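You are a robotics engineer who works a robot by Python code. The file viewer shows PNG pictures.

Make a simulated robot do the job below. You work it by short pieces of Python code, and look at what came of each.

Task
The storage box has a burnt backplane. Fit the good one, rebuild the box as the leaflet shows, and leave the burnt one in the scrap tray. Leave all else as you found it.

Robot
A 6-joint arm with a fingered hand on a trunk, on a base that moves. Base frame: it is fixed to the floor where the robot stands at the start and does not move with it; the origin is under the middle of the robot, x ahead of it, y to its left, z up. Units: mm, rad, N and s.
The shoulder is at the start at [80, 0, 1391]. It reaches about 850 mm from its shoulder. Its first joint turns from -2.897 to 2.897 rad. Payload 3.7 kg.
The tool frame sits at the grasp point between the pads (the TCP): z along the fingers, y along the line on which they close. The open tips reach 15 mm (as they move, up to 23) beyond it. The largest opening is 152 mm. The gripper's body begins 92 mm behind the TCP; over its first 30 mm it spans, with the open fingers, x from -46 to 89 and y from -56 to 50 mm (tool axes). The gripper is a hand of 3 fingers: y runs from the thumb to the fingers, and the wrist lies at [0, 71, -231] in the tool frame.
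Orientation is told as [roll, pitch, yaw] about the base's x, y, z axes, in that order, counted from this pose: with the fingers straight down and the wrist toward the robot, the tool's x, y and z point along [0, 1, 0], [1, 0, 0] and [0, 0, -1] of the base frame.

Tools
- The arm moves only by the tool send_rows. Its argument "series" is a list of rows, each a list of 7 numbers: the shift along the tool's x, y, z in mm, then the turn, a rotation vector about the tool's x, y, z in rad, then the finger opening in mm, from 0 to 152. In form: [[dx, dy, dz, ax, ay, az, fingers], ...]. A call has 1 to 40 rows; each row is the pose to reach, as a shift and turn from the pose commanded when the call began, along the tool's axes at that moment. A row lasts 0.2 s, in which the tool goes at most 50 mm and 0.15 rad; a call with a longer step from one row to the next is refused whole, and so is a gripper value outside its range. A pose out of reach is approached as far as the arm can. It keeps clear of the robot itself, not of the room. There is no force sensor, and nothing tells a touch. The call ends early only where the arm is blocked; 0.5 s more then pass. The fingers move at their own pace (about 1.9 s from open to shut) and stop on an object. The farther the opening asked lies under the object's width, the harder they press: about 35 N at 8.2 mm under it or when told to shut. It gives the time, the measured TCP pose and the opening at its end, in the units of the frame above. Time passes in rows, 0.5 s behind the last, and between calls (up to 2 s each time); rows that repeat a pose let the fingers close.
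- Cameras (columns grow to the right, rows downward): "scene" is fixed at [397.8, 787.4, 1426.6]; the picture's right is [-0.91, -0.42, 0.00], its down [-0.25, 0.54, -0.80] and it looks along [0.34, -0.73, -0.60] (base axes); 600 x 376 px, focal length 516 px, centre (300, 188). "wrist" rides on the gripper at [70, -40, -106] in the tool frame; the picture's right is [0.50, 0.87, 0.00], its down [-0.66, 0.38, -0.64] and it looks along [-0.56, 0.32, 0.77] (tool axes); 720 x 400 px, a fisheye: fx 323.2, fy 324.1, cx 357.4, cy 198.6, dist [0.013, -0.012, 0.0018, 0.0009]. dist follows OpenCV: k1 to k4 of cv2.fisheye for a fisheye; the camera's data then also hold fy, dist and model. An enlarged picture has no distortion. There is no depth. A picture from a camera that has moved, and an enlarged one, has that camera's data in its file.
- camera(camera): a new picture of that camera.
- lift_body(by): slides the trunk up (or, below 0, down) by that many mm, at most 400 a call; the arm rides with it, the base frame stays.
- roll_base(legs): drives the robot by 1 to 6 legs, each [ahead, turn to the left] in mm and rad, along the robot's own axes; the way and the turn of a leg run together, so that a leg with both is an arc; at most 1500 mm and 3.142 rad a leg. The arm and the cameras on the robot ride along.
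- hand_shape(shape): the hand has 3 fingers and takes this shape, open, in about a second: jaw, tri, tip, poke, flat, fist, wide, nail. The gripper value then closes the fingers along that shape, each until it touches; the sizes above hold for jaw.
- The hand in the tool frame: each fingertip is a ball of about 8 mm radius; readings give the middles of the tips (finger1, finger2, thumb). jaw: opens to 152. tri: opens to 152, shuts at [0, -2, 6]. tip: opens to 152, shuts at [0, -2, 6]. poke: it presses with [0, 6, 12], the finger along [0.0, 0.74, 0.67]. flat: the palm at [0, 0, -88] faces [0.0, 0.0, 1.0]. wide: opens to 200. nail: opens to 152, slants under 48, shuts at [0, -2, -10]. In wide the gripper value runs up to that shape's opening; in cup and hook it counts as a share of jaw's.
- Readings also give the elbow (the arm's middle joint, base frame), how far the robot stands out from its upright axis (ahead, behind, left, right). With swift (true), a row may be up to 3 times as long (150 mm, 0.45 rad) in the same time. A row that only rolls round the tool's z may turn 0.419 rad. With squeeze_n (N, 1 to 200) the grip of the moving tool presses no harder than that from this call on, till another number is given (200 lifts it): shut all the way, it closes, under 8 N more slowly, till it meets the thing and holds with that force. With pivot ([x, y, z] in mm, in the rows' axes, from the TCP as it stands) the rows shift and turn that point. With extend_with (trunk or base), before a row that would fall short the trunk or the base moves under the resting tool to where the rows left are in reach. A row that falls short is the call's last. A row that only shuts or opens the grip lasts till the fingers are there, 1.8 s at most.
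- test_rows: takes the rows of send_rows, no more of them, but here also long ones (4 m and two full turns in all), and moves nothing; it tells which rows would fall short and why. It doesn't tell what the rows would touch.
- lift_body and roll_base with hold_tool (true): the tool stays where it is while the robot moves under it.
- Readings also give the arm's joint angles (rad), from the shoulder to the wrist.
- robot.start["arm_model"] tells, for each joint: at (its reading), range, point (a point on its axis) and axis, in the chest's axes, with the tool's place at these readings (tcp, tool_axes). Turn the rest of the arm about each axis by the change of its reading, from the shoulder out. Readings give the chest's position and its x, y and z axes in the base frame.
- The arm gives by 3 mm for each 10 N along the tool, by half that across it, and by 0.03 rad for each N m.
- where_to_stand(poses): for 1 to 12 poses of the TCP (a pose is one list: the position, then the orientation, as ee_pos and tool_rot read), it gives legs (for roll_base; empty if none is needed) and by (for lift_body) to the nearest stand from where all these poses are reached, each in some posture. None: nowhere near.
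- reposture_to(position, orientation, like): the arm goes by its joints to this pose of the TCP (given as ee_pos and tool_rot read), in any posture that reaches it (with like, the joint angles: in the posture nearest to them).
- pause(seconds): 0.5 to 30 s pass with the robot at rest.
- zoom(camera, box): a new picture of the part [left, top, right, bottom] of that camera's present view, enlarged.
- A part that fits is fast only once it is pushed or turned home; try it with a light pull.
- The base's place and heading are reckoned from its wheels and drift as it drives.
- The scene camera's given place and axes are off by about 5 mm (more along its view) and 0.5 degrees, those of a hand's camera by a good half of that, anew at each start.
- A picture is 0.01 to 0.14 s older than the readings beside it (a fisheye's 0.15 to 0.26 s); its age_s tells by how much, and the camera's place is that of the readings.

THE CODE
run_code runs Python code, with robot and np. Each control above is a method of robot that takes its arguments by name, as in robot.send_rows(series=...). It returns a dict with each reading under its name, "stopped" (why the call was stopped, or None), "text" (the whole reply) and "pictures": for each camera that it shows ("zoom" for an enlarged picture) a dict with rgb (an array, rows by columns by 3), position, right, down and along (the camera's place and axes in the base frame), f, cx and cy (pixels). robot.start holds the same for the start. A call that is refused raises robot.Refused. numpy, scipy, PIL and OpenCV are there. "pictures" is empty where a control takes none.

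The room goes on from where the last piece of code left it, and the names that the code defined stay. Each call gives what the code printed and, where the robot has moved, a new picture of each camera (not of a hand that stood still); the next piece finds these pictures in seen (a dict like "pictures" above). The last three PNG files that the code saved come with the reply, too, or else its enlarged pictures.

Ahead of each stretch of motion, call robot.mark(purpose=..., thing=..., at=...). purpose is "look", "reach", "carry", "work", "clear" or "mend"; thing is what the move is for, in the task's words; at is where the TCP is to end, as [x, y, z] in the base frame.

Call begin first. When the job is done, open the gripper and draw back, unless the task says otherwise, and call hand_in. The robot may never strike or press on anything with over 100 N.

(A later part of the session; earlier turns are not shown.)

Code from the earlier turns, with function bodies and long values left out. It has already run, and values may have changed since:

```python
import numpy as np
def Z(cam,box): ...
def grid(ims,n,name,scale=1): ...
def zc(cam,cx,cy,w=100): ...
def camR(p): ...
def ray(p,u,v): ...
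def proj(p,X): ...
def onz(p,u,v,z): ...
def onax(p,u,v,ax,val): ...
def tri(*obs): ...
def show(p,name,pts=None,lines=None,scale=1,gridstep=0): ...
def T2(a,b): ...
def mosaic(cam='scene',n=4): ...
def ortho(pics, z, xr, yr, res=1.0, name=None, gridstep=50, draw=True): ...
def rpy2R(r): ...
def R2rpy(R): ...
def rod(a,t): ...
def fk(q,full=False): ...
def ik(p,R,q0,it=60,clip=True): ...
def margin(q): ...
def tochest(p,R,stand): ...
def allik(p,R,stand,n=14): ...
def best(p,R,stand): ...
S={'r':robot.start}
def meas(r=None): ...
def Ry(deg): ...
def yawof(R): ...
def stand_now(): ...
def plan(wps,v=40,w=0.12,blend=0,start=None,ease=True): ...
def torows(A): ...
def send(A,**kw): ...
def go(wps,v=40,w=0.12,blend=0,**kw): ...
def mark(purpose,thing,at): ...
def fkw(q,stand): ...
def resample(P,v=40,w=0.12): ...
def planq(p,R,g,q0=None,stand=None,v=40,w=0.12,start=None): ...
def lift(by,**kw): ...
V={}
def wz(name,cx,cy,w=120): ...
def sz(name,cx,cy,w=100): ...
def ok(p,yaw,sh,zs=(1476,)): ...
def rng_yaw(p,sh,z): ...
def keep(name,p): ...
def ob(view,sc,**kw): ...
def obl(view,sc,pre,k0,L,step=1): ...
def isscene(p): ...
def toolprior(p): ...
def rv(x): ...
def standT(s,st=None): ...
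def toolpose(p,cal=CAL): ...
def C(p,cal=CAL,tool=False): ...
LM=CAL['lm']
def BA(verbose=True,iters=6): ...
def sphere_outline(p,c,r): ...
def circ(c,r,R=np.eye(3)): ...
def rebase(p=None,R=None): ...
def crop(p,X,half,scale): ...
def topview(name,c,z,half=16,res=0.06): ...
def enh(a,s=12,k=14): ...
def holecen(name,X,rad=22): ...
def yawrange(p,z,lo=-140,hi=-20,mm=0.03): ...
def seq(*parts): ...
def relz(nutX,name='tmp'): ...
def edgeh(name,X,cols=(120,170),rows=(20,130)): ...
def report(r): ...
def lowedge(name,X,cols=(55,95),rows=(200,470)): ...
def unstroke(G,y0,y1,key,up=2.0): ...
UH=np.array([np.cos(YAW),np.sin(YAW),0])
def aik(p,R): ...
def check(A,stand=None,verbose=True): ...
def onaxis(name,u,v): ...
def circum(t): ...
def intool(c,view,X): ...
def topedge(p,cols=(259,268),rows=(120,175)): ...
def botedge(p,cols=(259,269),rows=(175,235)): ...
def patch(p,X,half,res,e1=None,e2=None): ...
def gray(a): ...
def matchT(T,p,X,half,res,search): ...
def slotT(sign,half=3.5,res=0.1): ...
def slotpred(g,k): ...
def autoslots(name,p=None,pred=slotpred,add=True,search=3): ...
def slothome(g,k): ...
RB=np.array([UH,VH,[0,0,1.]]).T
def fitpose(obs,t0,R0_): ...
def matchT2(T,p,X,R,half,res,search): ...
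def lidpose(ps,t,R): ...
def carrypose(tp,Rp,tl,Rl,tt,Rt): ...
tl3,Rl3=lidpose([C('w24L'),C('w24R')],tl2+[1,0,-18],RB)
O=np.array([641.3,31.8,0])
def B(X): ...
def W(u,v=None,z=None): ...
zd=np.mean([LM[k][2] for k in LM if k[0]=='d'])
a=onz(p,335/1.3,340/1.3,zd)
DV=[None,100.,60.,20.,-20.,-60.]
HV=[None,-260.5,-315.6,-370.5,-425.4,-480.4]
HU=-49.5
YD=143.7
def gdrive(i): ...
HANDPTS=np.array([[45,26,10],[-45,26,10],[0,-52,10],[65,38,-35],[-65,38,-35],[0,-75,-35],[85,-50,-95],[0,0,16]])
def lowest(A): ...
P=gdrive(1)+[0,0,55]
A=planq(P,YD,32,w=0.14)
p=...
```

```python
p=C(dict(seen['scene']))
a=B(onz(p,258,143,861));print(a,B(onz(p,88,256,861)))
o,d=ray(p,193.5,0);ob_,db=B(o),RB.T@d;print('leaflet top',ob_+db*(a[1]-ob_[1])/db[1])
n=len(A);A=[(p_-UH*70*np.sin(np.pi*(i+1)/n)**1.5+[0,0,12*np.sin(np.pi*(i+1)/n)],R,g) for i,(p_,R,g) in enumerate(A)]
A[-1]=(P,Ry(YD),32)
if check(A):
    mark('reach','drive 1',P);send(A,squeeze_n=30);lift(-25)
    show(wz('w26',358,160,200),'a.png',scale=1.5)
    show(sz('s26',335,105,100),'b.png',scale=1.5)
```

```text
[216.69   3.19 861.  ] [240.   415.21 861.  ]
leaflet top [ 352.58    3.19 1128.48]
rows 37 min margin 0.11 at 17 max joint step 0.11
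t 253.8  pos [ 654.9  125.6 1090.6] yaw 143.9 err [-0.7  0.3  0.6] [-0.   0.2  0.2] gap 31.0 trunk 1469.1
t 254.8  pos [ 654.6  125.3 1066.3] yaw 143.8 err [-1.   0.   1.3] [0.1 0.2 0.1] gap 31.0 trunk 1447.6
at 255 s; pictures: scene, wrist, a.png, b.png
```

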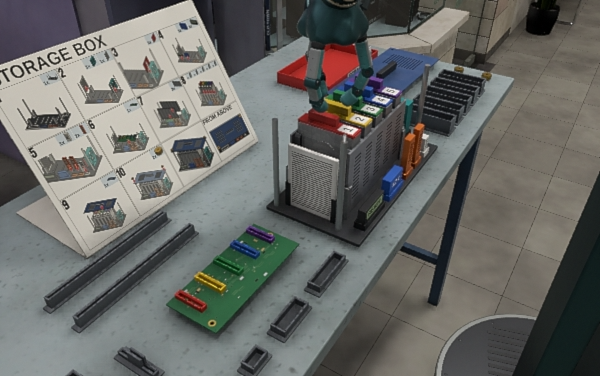

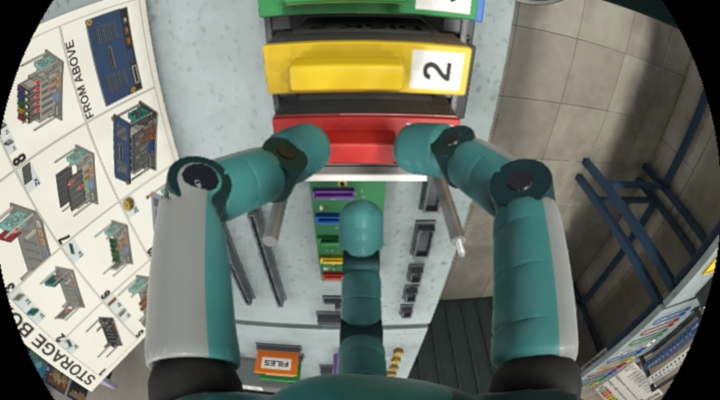

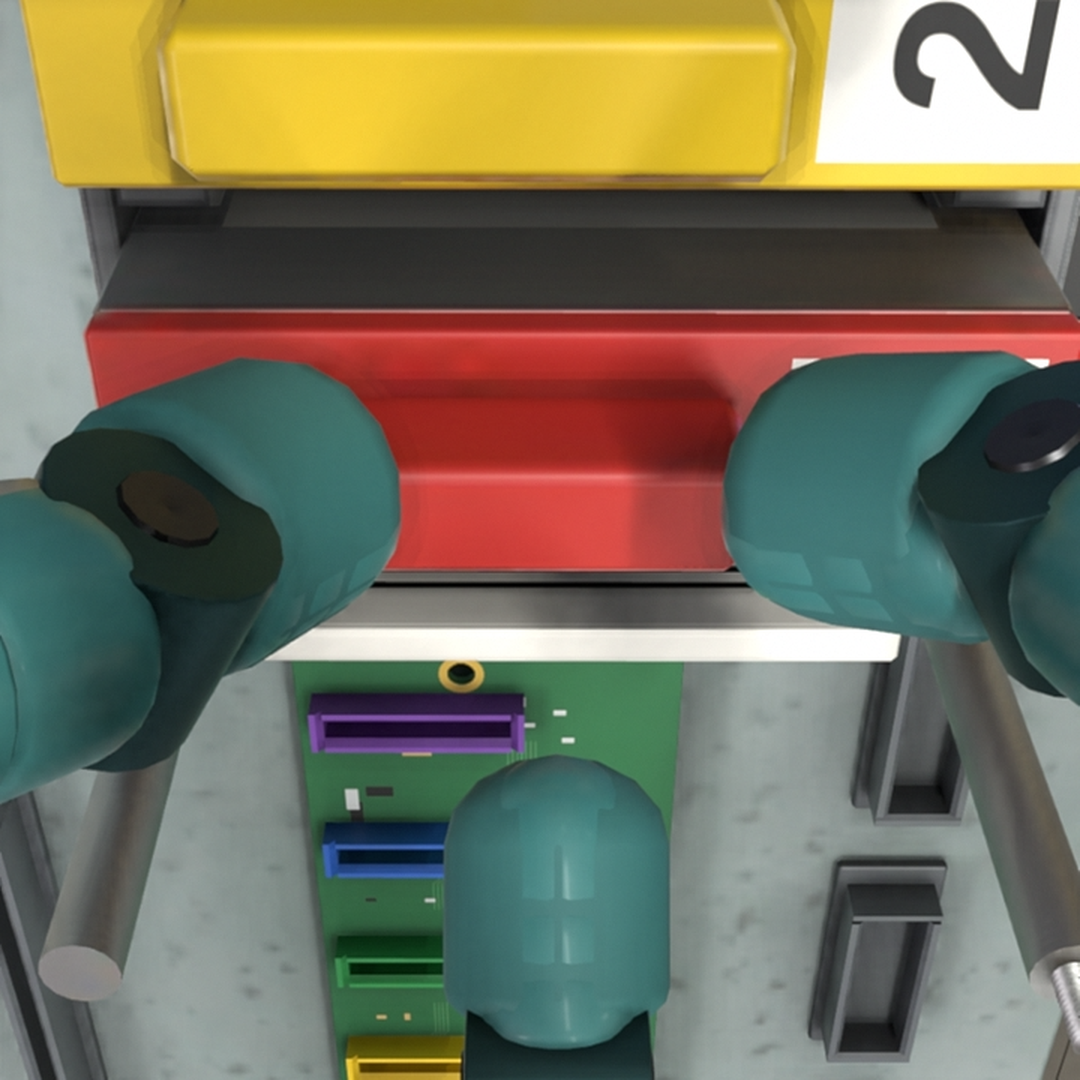

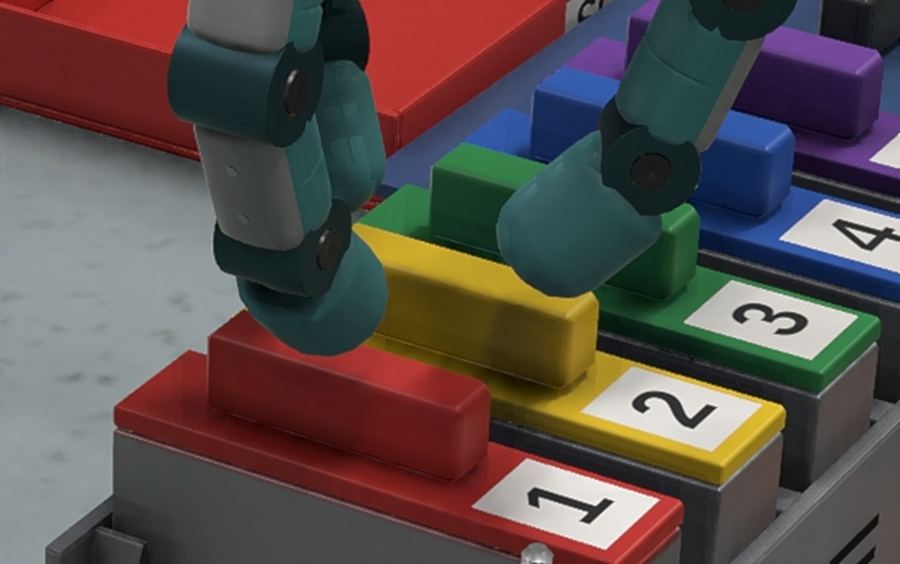

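```python
show(wz('w26a',400,75,130),'a.png',scale=1.3)
show(wz('w26b',440,230,90),'b.png',scale=1.0)
```

```text
at 255 s; pictures: a.png, b.png
```

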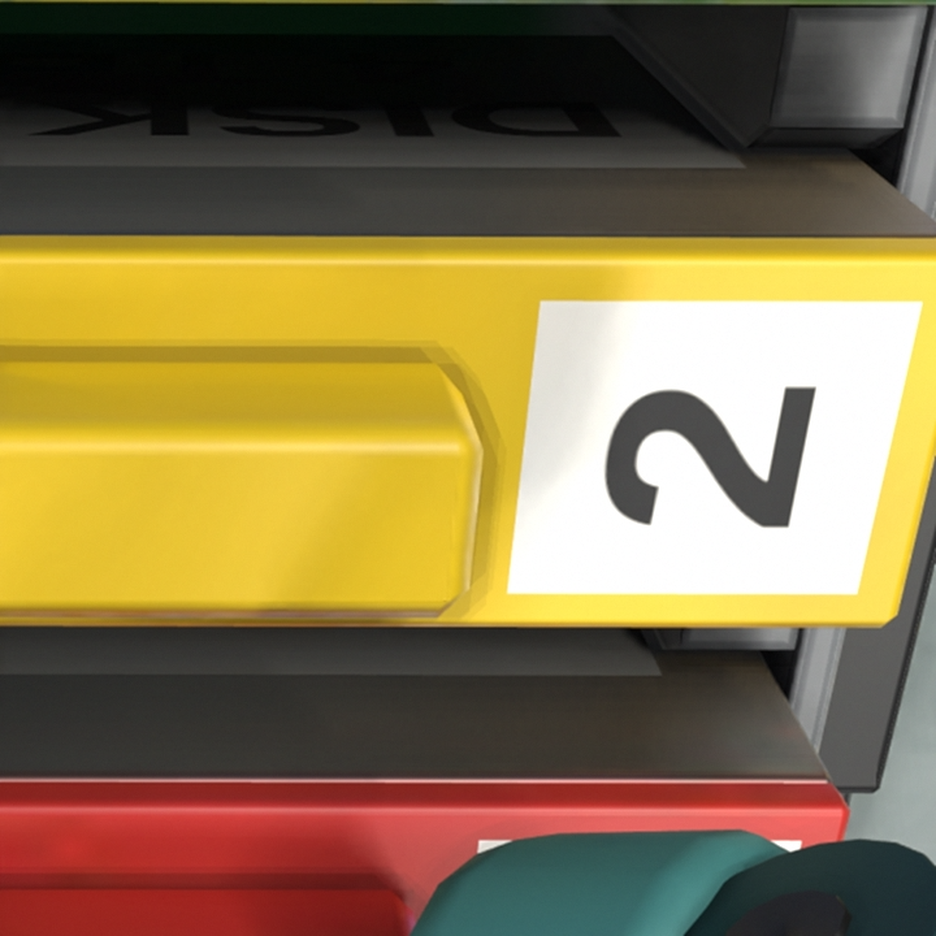

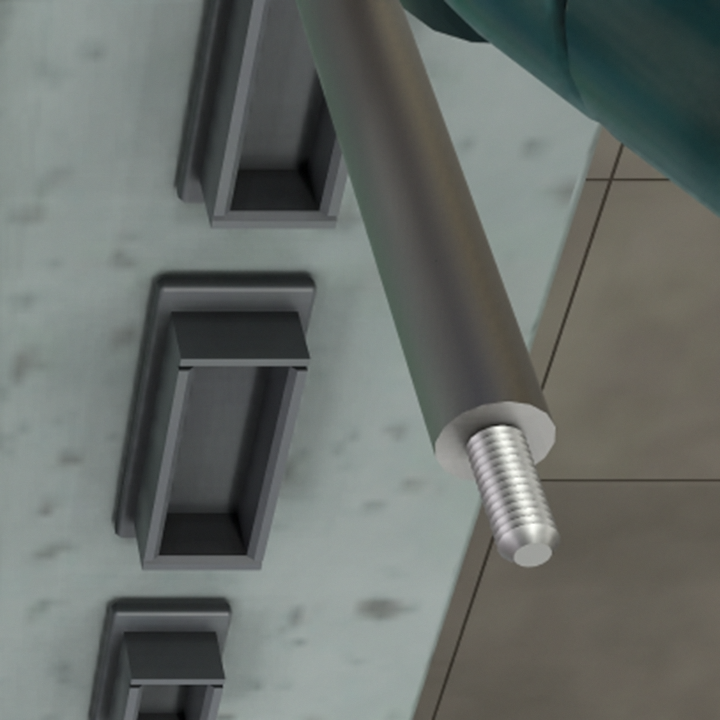

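```python
ob('w26a',1.3,d2BR=(540,301),d2FR=(923,301),d2FL=(859,594),d2BL=(507,593),d1BR=(479,840),d1FR=(803,840))
ob('w26b',1,studL=(533,554));ob('w26',1.5,cs1=(560,713),cs2=(568,740))
BA()
for k in ('d2BR','d2FR','d2FL','d2BL','d1BR','studL','nutL'): print(k,B(LM[k]),end=' | ')
tp=toolpose(V['w26'])[0];print('\n',B(tp),B(S['cmd'][0]))
p=C('w26a');print('handle2 base front right',B(onz(p,450/1.3,364/1.3,LM['d2BR'][2])), 'top right edge',B(onz(p,440/1.3,443/1.3,LM['d2BR'][2]+14.5)),B(onz(p,440/1.3,610/1.3,LM['d2BR'][2]+14.5)))
```

```text
it 1 chi img 92.3 594 prior 97.3 he [-0.03 -2.85 -0.43] [ 0.03 -0.06 -0.16] sd [0.28 0.33 1.81] [0.04 0.04 0.04]
sc [-17.83   6.82  -2.57] [-0.34  0.33  1.12]
stands {0: ([-3.3, 11.9], 1.45)}
w14 [('lidBR', 2.5)]
d2BR [ -21.3    49.52 1019.69] | d2FR [ -47.36   49.34 1019.99] | d2FL [ -47.66   69.58 1019.57] | d2BL [ -21.36   69.51 1019.79] | d1BR [ -21.36   89.47 1019.95] | studL [ -60.54  161.51 1050.3 ] | nutL [ -60.6   161.71 1057.22] | 
 [   2.74   94.79 1066.1 ] [   4.    94.5 1065. ]
handle2 base front right [ -15.57   53.57 1019.69] top right edge [ -13.38   54.42 1034.19] [ -14.4    65.29 1034.19]
at 255 s; pictures: none, as the robot has not moved
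```

```python
DV=[None,99.6,59.6,19.7,-20.2,-60.1]
rebase(tp);G=gdrive(1)+[0,0,0.3]
mark('reach','drive 1',G)
send(seq(('m',[(G,YD,32)],dict(v=11)),('g',16)),squeeze_n=32)
print(S['r']['fingertips'])
show(wz('w27',358,170,200),'a.png',scale=1.3)
show(sz('s27',335,110,80),'b.png',scale=1.5)
```

```text
t 257.1  pos [ 654.4  125.2 1034.9] yaw 143.9 err [-1.2  0.3 -0.4] [0.2 0.2 0.2] gap 19.2 trunk 1447.6
[[10.8, 5.2, 3.5], [-16.0, 9.6, 6.5], [-0.6, -13.0, 4.4]]
at 257 s; pictures: scene, wrist, a.png, b.png
```

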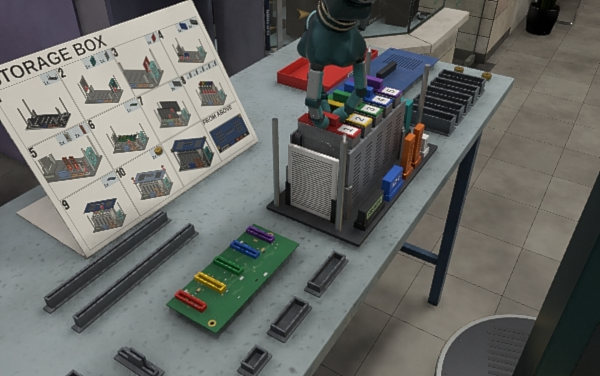

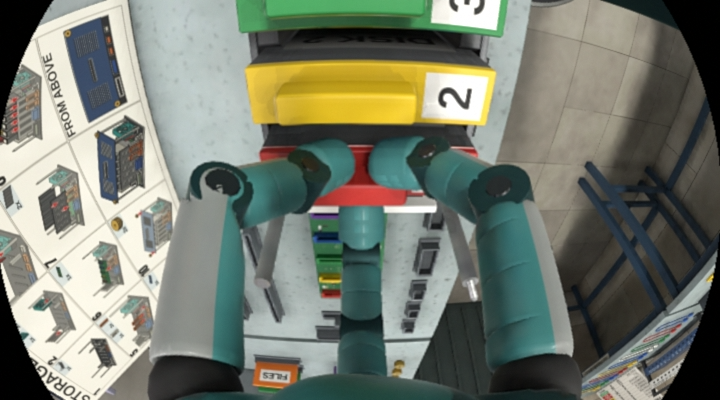

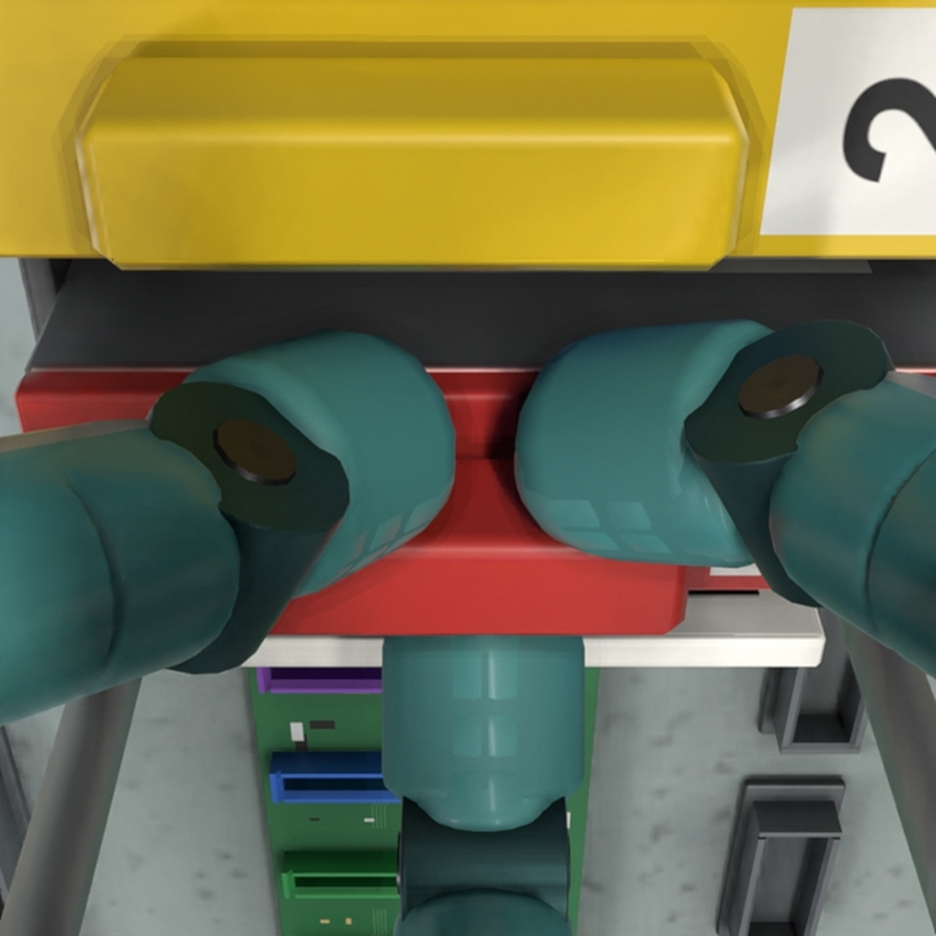

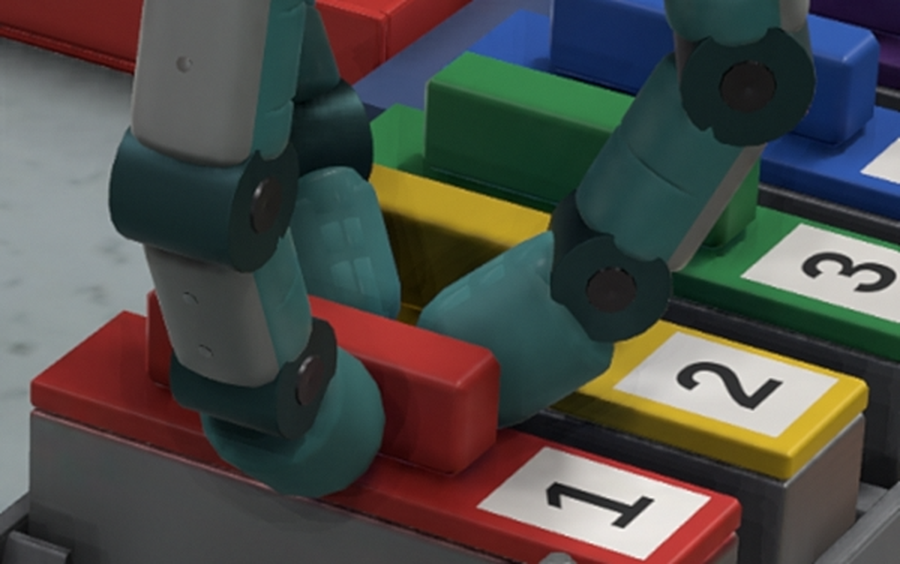

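```python
mark('work','drive 1',G+[0,0,14])
send(seq(('m',[(G+[0,0,14],)],dict(v=3))))
print(S['r']['fingertips'])
show(wz('w28',358,170,200),'a.png',scale=1.3)
show(sz('s28',335,110,80),'b.png',scale=1.5)
```

```text
t 259.0  pos [ 656.   125.  1046.9] yaw 143.9 err [ 0.4  0.1 -2.4] [0.1 0.2 0.2] gap 17.9 trunk 1447.1
[[8.8, 4.3, 3.1], [-16.7, 11.0, 7.0], [0.5, -10.8, 3.0]]
at 259 s; pictures: scene, wrist, a.png, b.png
```

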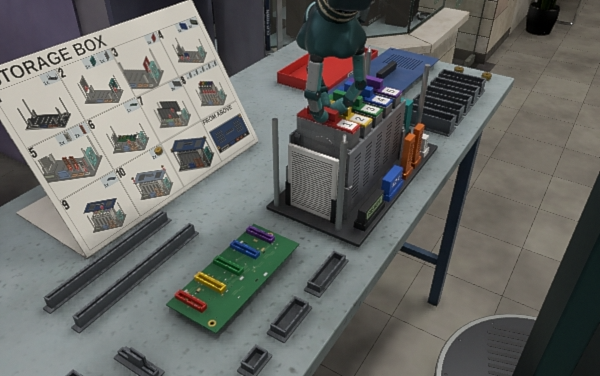

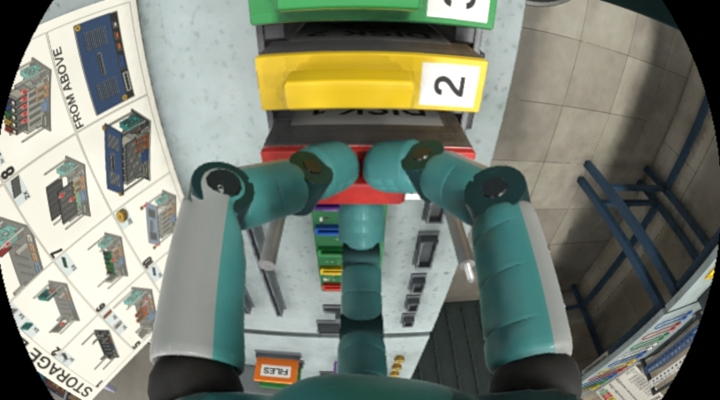

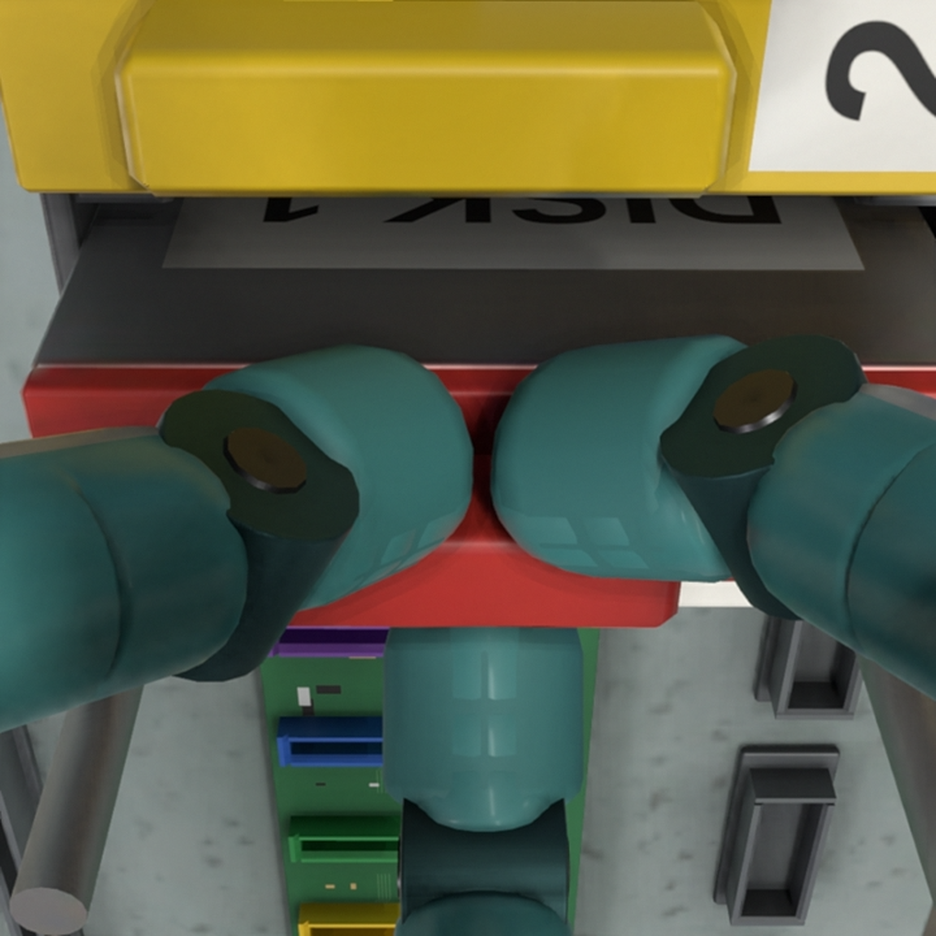

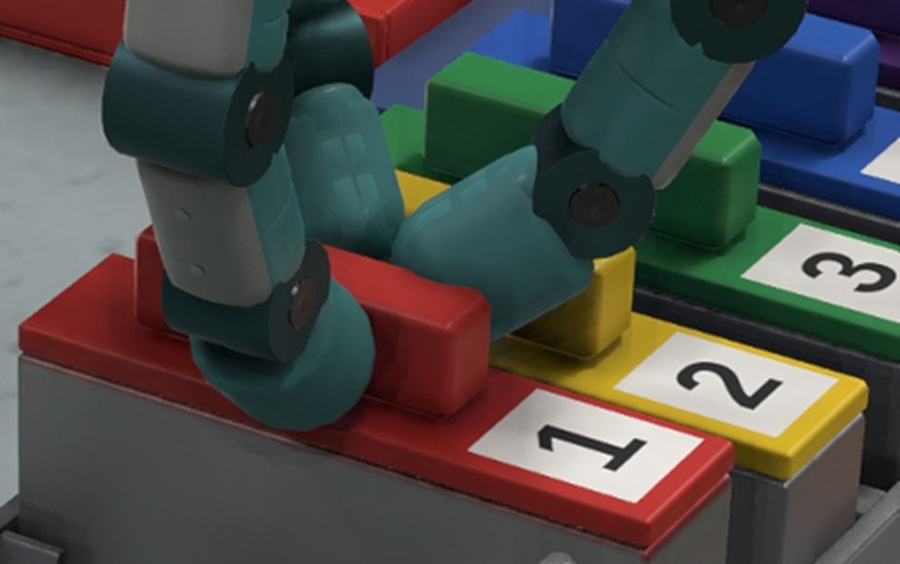

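```python
mark('mend','drive 1',G+[0,0,1])
send(seq(('m',[(G+[0,0,1.0],)],dict(v=4))))
print(S['r']['fingertips'])
sz('s29',335,110,80)
grid([V['s27'],V['s29']],2,'a.png')
st=stand_now()[:3]
for yaw in (-126.3,-134,113.7,121):
    print(yaw)
    for i in range(1,6):
        print('  box',i,[round(float(best(W(-7,DV[i],z),Ry(yaw),st+(t,))[1]),2) for z,t in ((1034,1477),(1034,1440),(1200,1477))],' holder',[round(float(best(W(HU-6,HV[i],z),Ry(yaw),st+(1477,))[1]),2) for z in (1020,1055,1100)])
```

```text
t 260.5  pos [ 654.4  124.7 1037. ] yaw 143.9 err [-1.2 -0.2  0.7] [0.1 0.2 0.2] gap 18.3 trunk 1447.4
[[8.8, 4.3, 3.1], [-16.7, 11.0, 7.0], [0.5, -10.8, 3.0]]
-126.3
  box 1 [0.28, 0.25, 0.16]  holder [0.3, 0.2, 0.07]
  box 2 [0.32, 0.29, 0.19]  holder [0.23, 0.13, 0.02]
  box 3 [0.37, 0.33, 0.21]  holder [0.17, 0.08, -0.03]
  box 4 [0.42, 0.37, 0.2]  holder [0.12, 0.04, -0.06]
  box 5 [0.47, 0.42, 0.14]  holder [0.1, 0.02, -0.08]
-134
  box 1 [0.12, 0.1, 0.04]  holder [0.36, 0.26, 0.12]
  box 2 [0.17, 0.14, 0.08]  holder [0.29, 0.2, 0.07]
  box 3 [0.22, 0.19, 0.11]  holder [0.24, 0.14, 0.03]
  box 4 [0.28, 0.24, 0.14]  holder [0.19, 0.11, -0.0]
  box 5 [0.34, 0.3, 0.16]  holder [0.17, 0.08, -0.02]
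113.7
  box 1 [-9.0, -9.0, -9.0]  holder [0.24, 0.14, 0.03]
  box 2 [-9.0, 0.3, -0.03]  holder [0.31, 0.21, 0.08]
  box 3 [0.27, 0.16, -0.09]  holder [0.38, 0.28, 0.15]
  box 4 [0.21, 0.12, -0.13]  holder [0.46, 0.35, 0.21]
  box 5 [0.18, 0.09, -0.15]  holder [0.47, 0.42, 0.28]
121
  box 1 [-9.0, -9.0, 0.14]  holder [0.3, 0.2, 0.08]
  box 2 [0.29, 0.3, 0.01]  holder [0.37, 0.26, 0.13]
  box 3 [0.31, 0.21, -0.04]  holder [0.44, 0.33, 0.19]
  box 4 [0.26, 0.17, -0.08]  holder [0.45, 0.39, 0.25]
  box 5 [0.24, 0.15, -0.1]  holder [0.34, 0.3, 0.25]
at 260 s; pictures: scene, wrist, a.png
```

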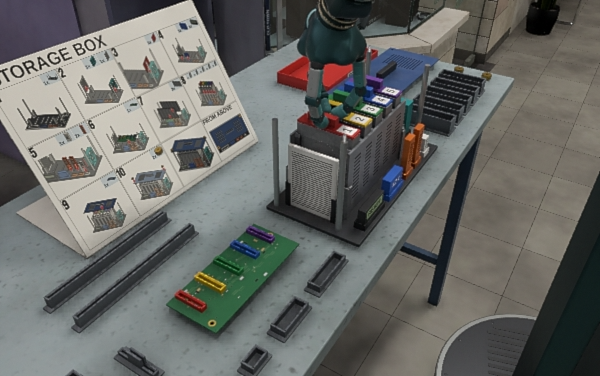

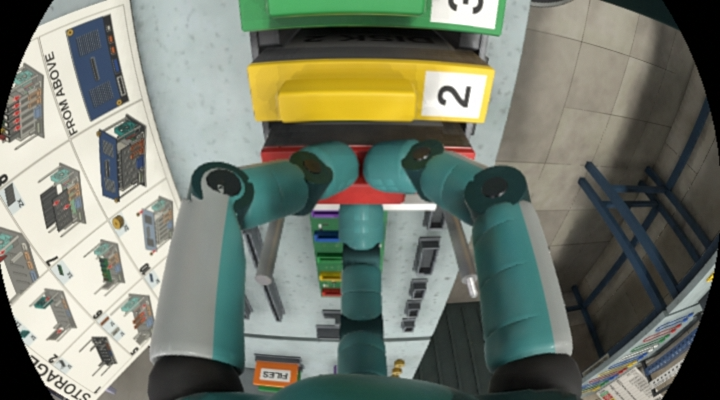

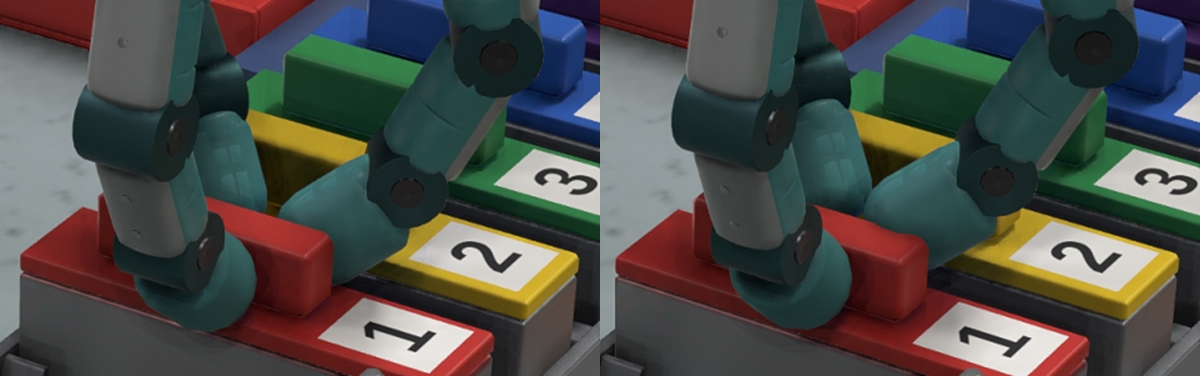

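```python
YD=-126.3
def gdrive(i): return W(-7.0,DV[i],1034.6)
mark('mend','drive 1',gdrive(1)+[0,0,30])
send(seq(('g',32)),squeeze_n=6)
p1=S['cmd'][0]+[0,0,45]
q1,_=best(p1,S['cmd'][1],stand_now())
P=gdrive(1)+[0,0,50]
A1_=plan([(p1,)],v=22,ease=False)
S['g']=32
A=planq(P,YD,24,w=0.14,q0=q1,start=(p1,S['cmd'][1]))
n=len(A);rad=np.array([0.84,0.54,0])
A=[(p_-rad*70*np.sin(np.pi*(i+1)/n)**1.5+[0,0,18*np.sin(np.pi*(i+1)/n)],R,g) for i,(p_,R,g) in enumerate(A)]
A[-1]=(P,Ry(YD),24)
print([B(a[0]).round(0).tolist() for a in A[::4]],lowest(A))
A=A1_+A+plan([(gdrive(1)+[0,0,28],YD,24)],start=(P,Ry(YD)),v=15)
A=[(a[0],a[1],a[2] if i<len(A1_)+n else 24) for i,a in enumerate(A)]
print(check(A),len(A))
```

```text
t 261.5  pos [ 655.   123.9 1035.9] yaw 143.9 err [-0.6 -1.  -0.4] [0.1 0.1 0.2] gap 33.9 trunk 1447.4
[[5.0, 99.0, 1082.0], [19.0, 136.0, 1096.0], [37.0, 150.0, 1124.0], [58.0, 138.0, 1155.0], [75.0, 106.0, 1174.0], [83.0, 70.0, 1174.0], [78.0, 43.0, 1154.0], [60.0, 38.0, 1124.0], [30.0, 59.0, 1097.0], [-5.0, 96.0, 1086.0]] [1066, 1068, 1069, 1071, 1075, 1080, 1084, 1088, 1093, 1098, 1102, 1107, 1111, 1115, 1118, 1120, 1120, 1121, 1121, 1121, 1121, 1120, 1118, 1115, 1112, 1107, 1103, 1099, 1094, 1090, 1086, 1082, 1077, 1073, 1072, 1071, 1070, 1069]
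rows 43 min margin 0.22 at 40 max joint step 0.14
True 43
at 262 s; pictures: scene, wrist
```

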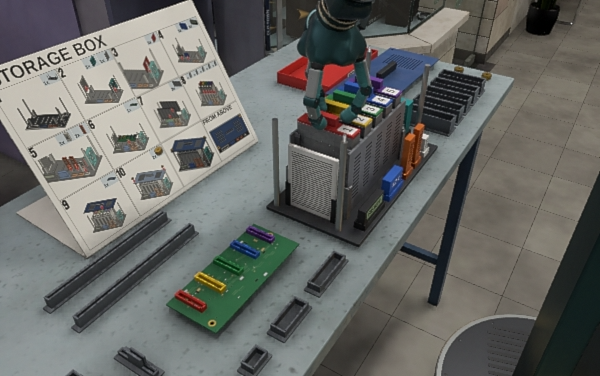

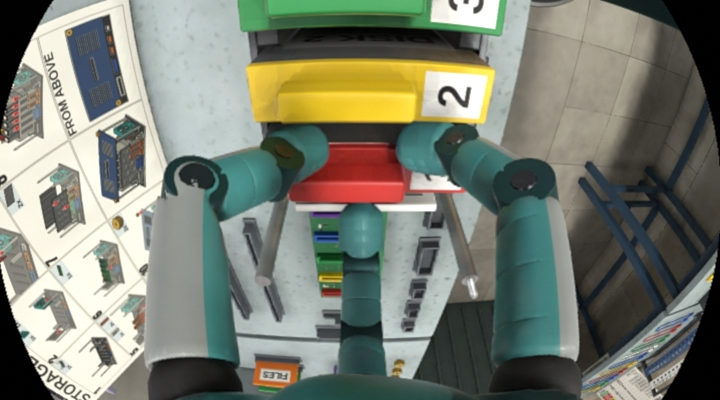

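```python
A=A[1:len(A1_)]+A[len(A1_):-3]+A[-1:] if False else A
send(A,squeeze_n=25)
show(wz('w30',358,130,220),'a.png',scale=1.5)
```

```text
t 270.0  pos [ 646.9  126.4 1085.4] yaw -124.9 err [-0.3 -1.1 -0.3] [ 0.1  0.3 -0.2] gap 24.6 trunk 1447.4
t 271.0  pos [ 644.3  131.5 1063.5] yaw -126.2 err [-1.  -0.1  0.9] [-0.2  0.2  0.1] gap 24.6 trunk 1447.4
at 271 s; pictures: scene, wrist, a.png
```

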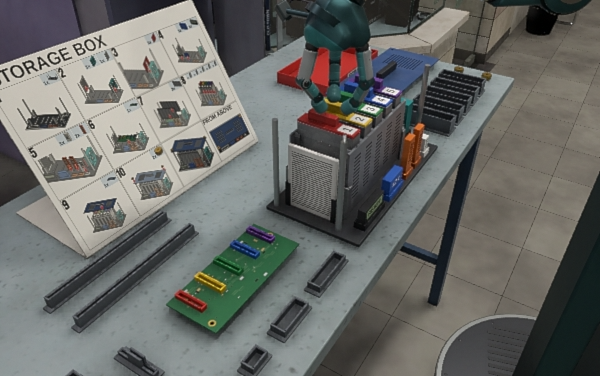

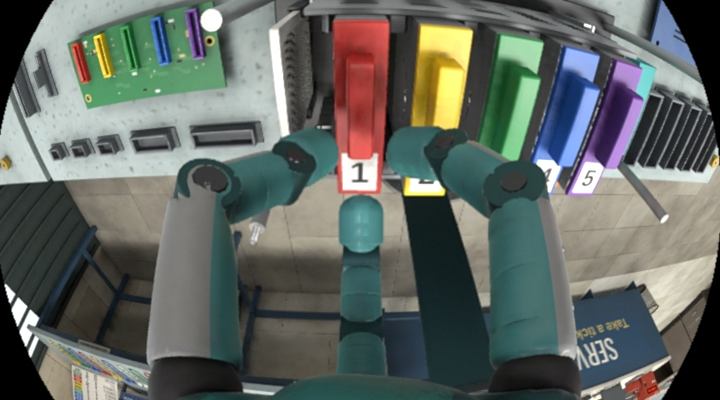

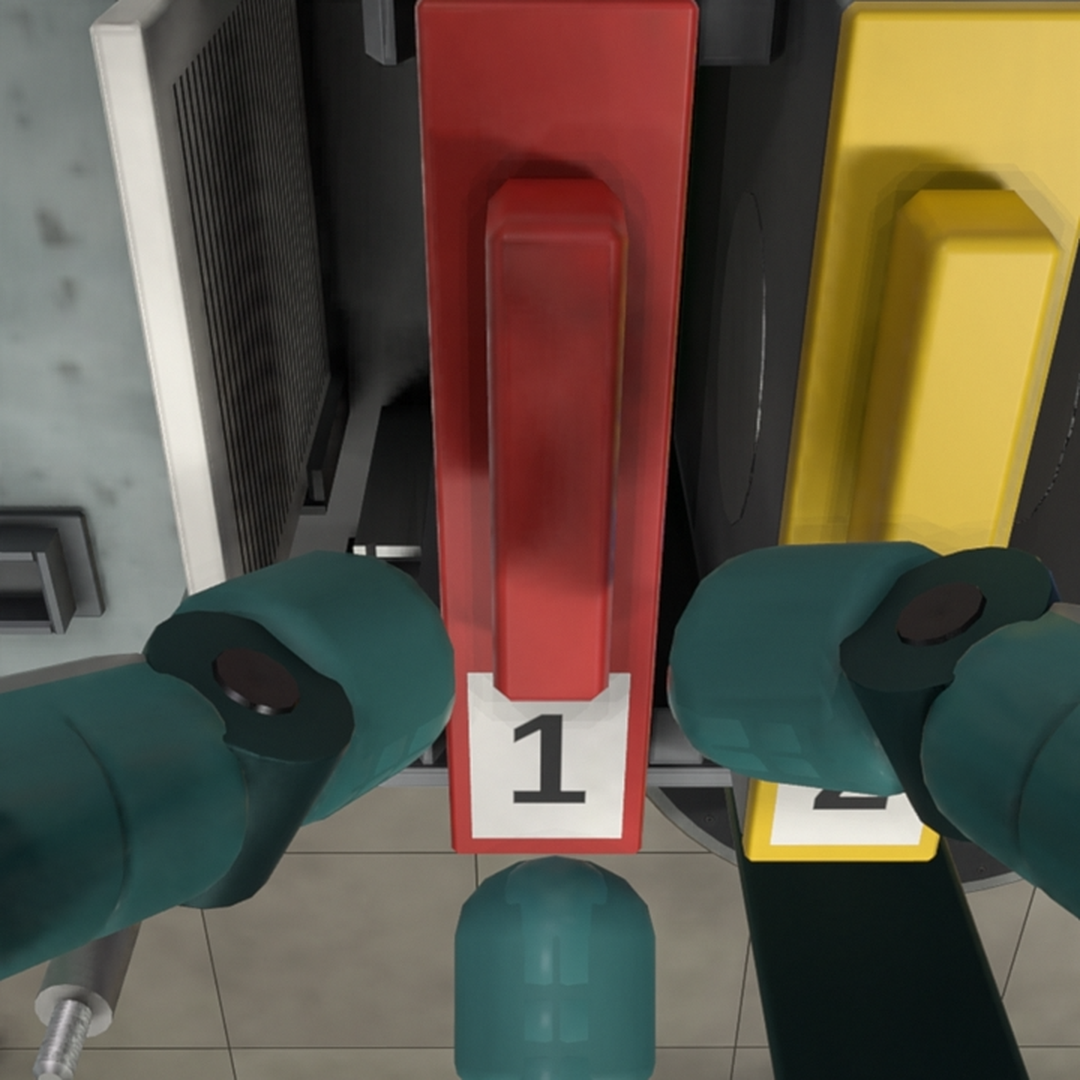

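```python
ob('w30',1.5,d2FL=(770,845),d2FR=(920,846),h1FR=(104,613))
wz('w30b',585,175,60);wz('w30c',258,232,50)
BA(verbose=False)
tp=toolpose(V['w30'])[0];p=C('w30')
print(B(tp),B(S['cmd'][0]),[B(onz(p,u/1.5,v/1.5,1019.8)) for u,v in ((467,672),(630,674),(472,837),(623,839),(418,8),(698,8))])
lab=np.mean([B(onz(p,u/1.5,v/1.5,1019.8)) for u,v in ((467,672),(630,674),(472,837),(623,839))],0)
rebase(tp);G=W(lab[0]+34.3-7,lab[1],1034.6);print(B(G))
mark('reach','drive 1',G)
send(seq(('m',[(G,YD,24)],dict(v=11)),('g',8)),squeeze_n=25)
print(S['r']['fingertips'])
show(wz('w31',358,150,220),'a.png',scale=1.3)
show(sz('s31',335,110,80),'b.png',scale=1.5)
```

```text
[  -8.     99.32 1063.36] [  -7.    99.6 1062.6] [array([ -20.25,  109.58, 1019.8 ]), array([ -20.52,   89.7 , 1019.8 ]), array([ -46.05,  109.62, 1019.8 ]), array([ -46.39,   89.45, 1019.8 ]), array([  50.04,  112.07, 1019.8 ]), array([  50.12,   86.77, 1019.8 ])]
[  -6.     99.59 1034.6 ]
t 273.1  pos [ 646.1  130.2 1033.8] yaw -126.2 err [-0.2 -1.2 -0.8] [-0.1  0.1  0.1] gap 15.0 trunk 1448.3
[[12.4, 6.8, 5.1], [-12.2, 6.7, 4.6], [-0.1, -13.2, 4.6]]
at 273 s; pictures: scene, wrist, a.png, b.png
```

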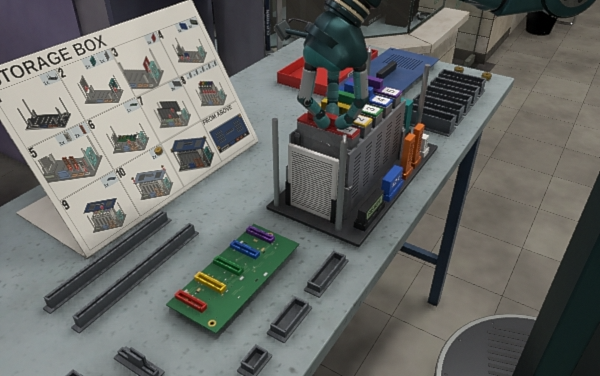

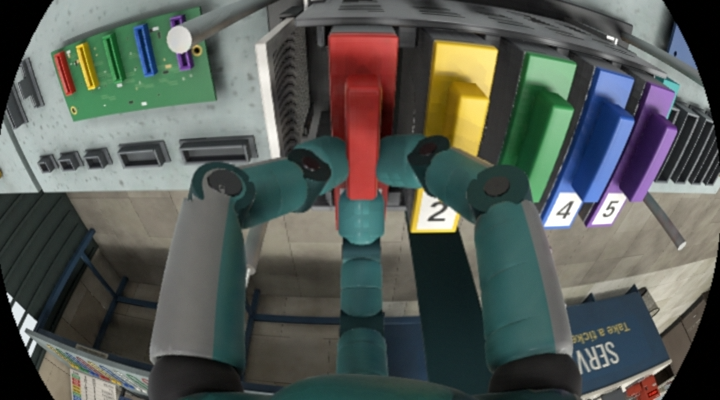

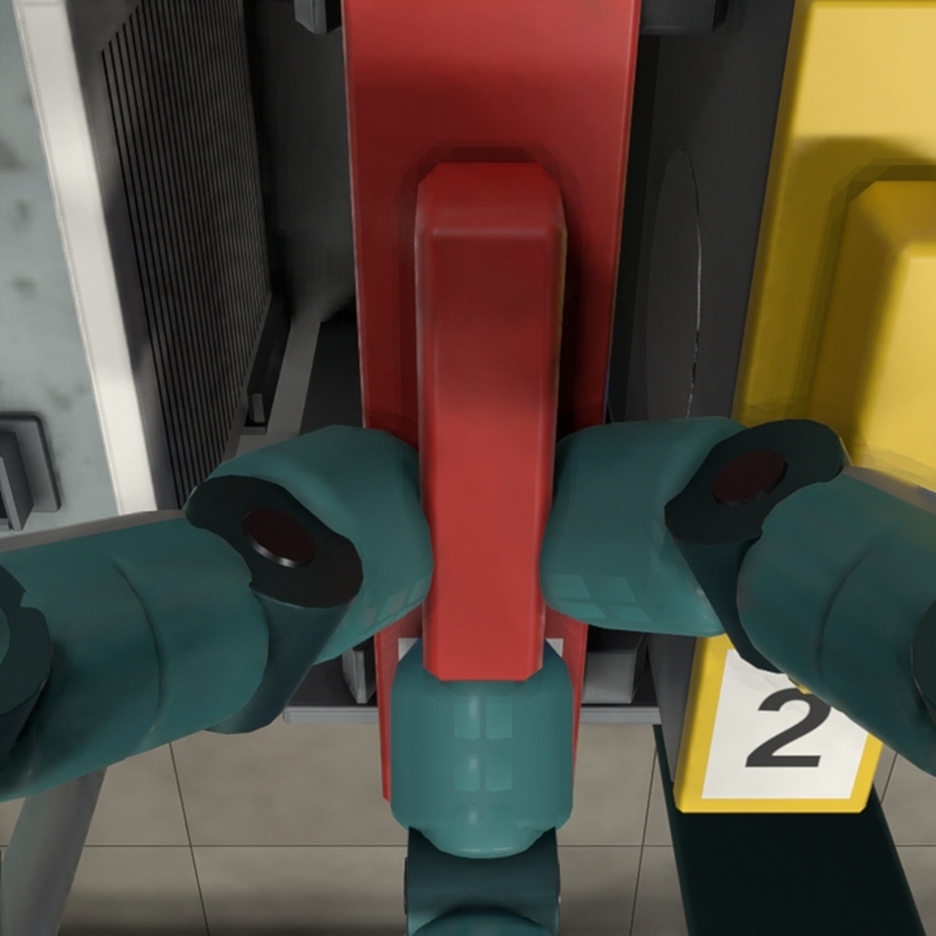

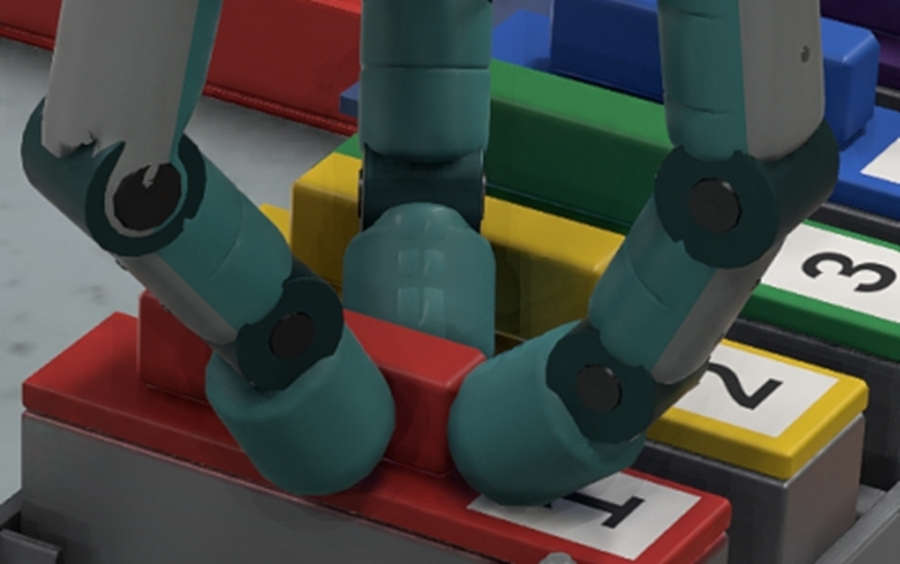

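```python
mark('carry','drive 1',G+[0,0,40])
send(seq(('m',[(G+[0,0,12],)],dict(v=4)),('m',[(G+[0,0,40],)],dict(v=12))))
print(S['r']['fingertips'])
wz('w32',358,150,220)
grid([V['w31'],V['w32']],2,'a.png')
```

```text
t 275.2  pos [ 647.3  131.3 1073.8] yaw -126.2 err [ 1.  -0.1 -0.8] [-0.2  0.2  0.1] gap 15.4 trunk 1447.5
[[12.4, 6.8, 5.1], [-12.2, 6.7, 4.6], [-0.1, -13.2, 4.6]]
at 275 s; pictures: scene, wrist, a.png
```

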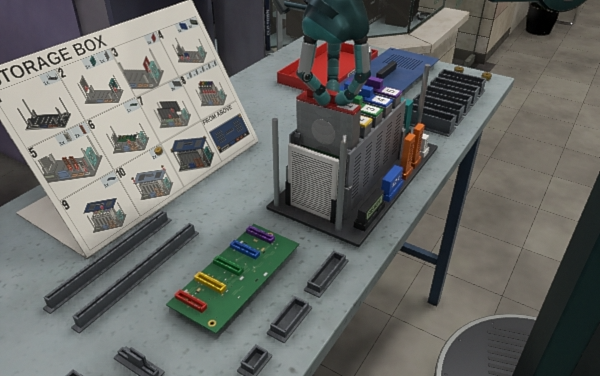

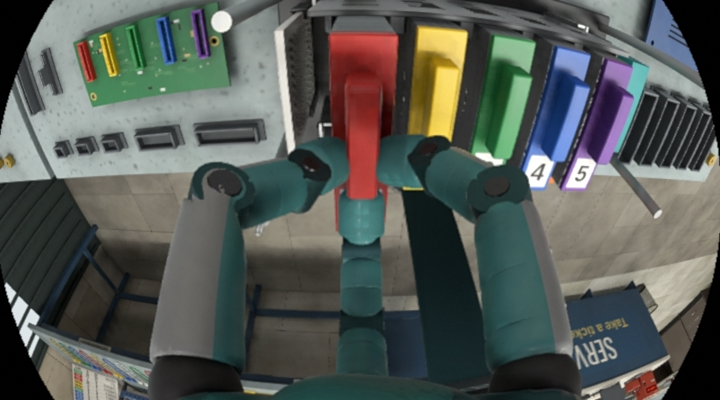

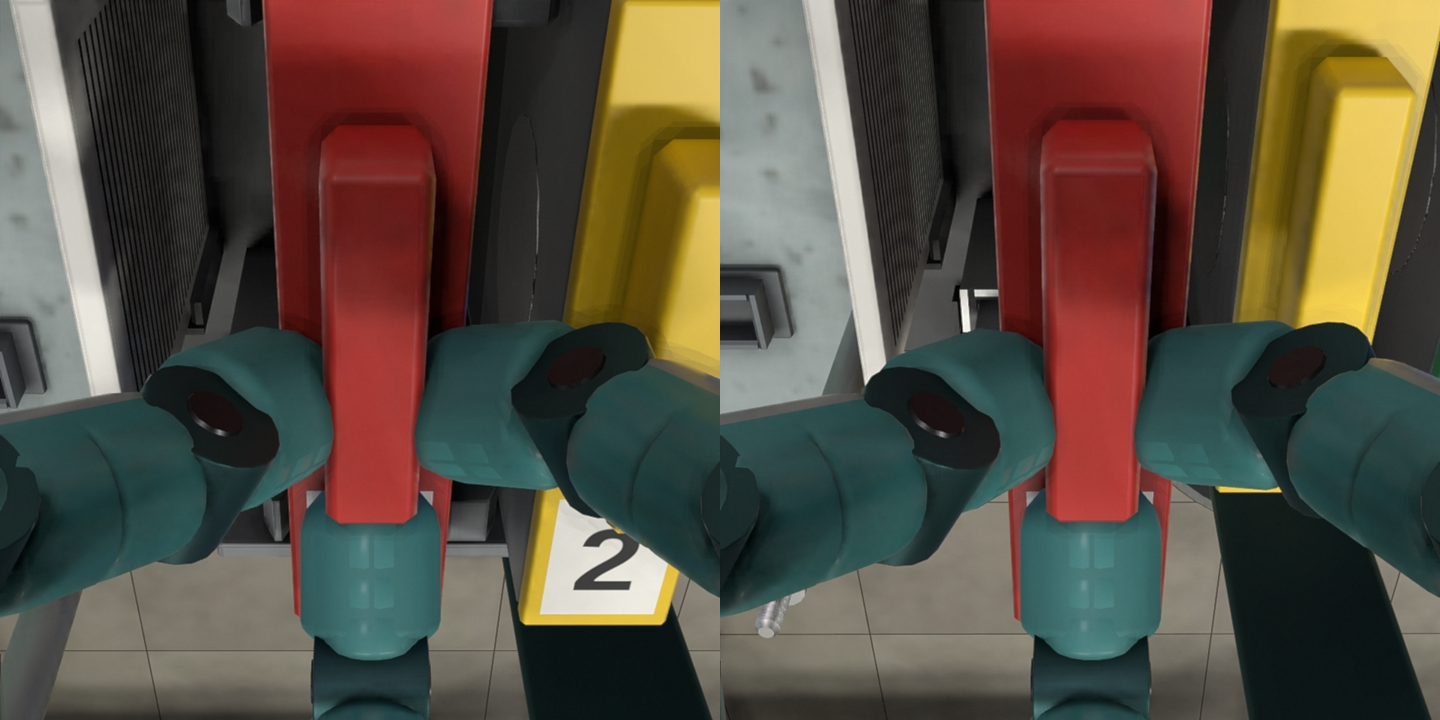

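```python
mark('carry','drive 1',G+[0,0,176])
lift(29)
send(seq(('m',[(G+[0,0,176],)],dict(v=25))))
print(S['r']['fingertips'])
show(sz('s33',335,75,170),'a.png',scale=2)
show(wz('w33',362,50,160),'b.png',scale=1.3)
```

```text
t 276.2  pos [ 647.1  132.1 1102.5] yaw -126.2 err [ 0.8  0.7 -1.1] [-0.3  0.2  0.1] gap 15.4 trunk 1476.2
t 278.9  pos [ 646.9  132.  1210.2] yaw -126.1 err [ 0.6  0.6 -0.4] [-0.3  0.2  0.2] gap 15.4 trunk 1476.2
[[12.4, 6.8, 5.1], [-11.5, 7.3, 4.2], [-0.1, -13.2, 4.6]]
at 279 s; pictures: scene, wrist, a.png, b.png
```

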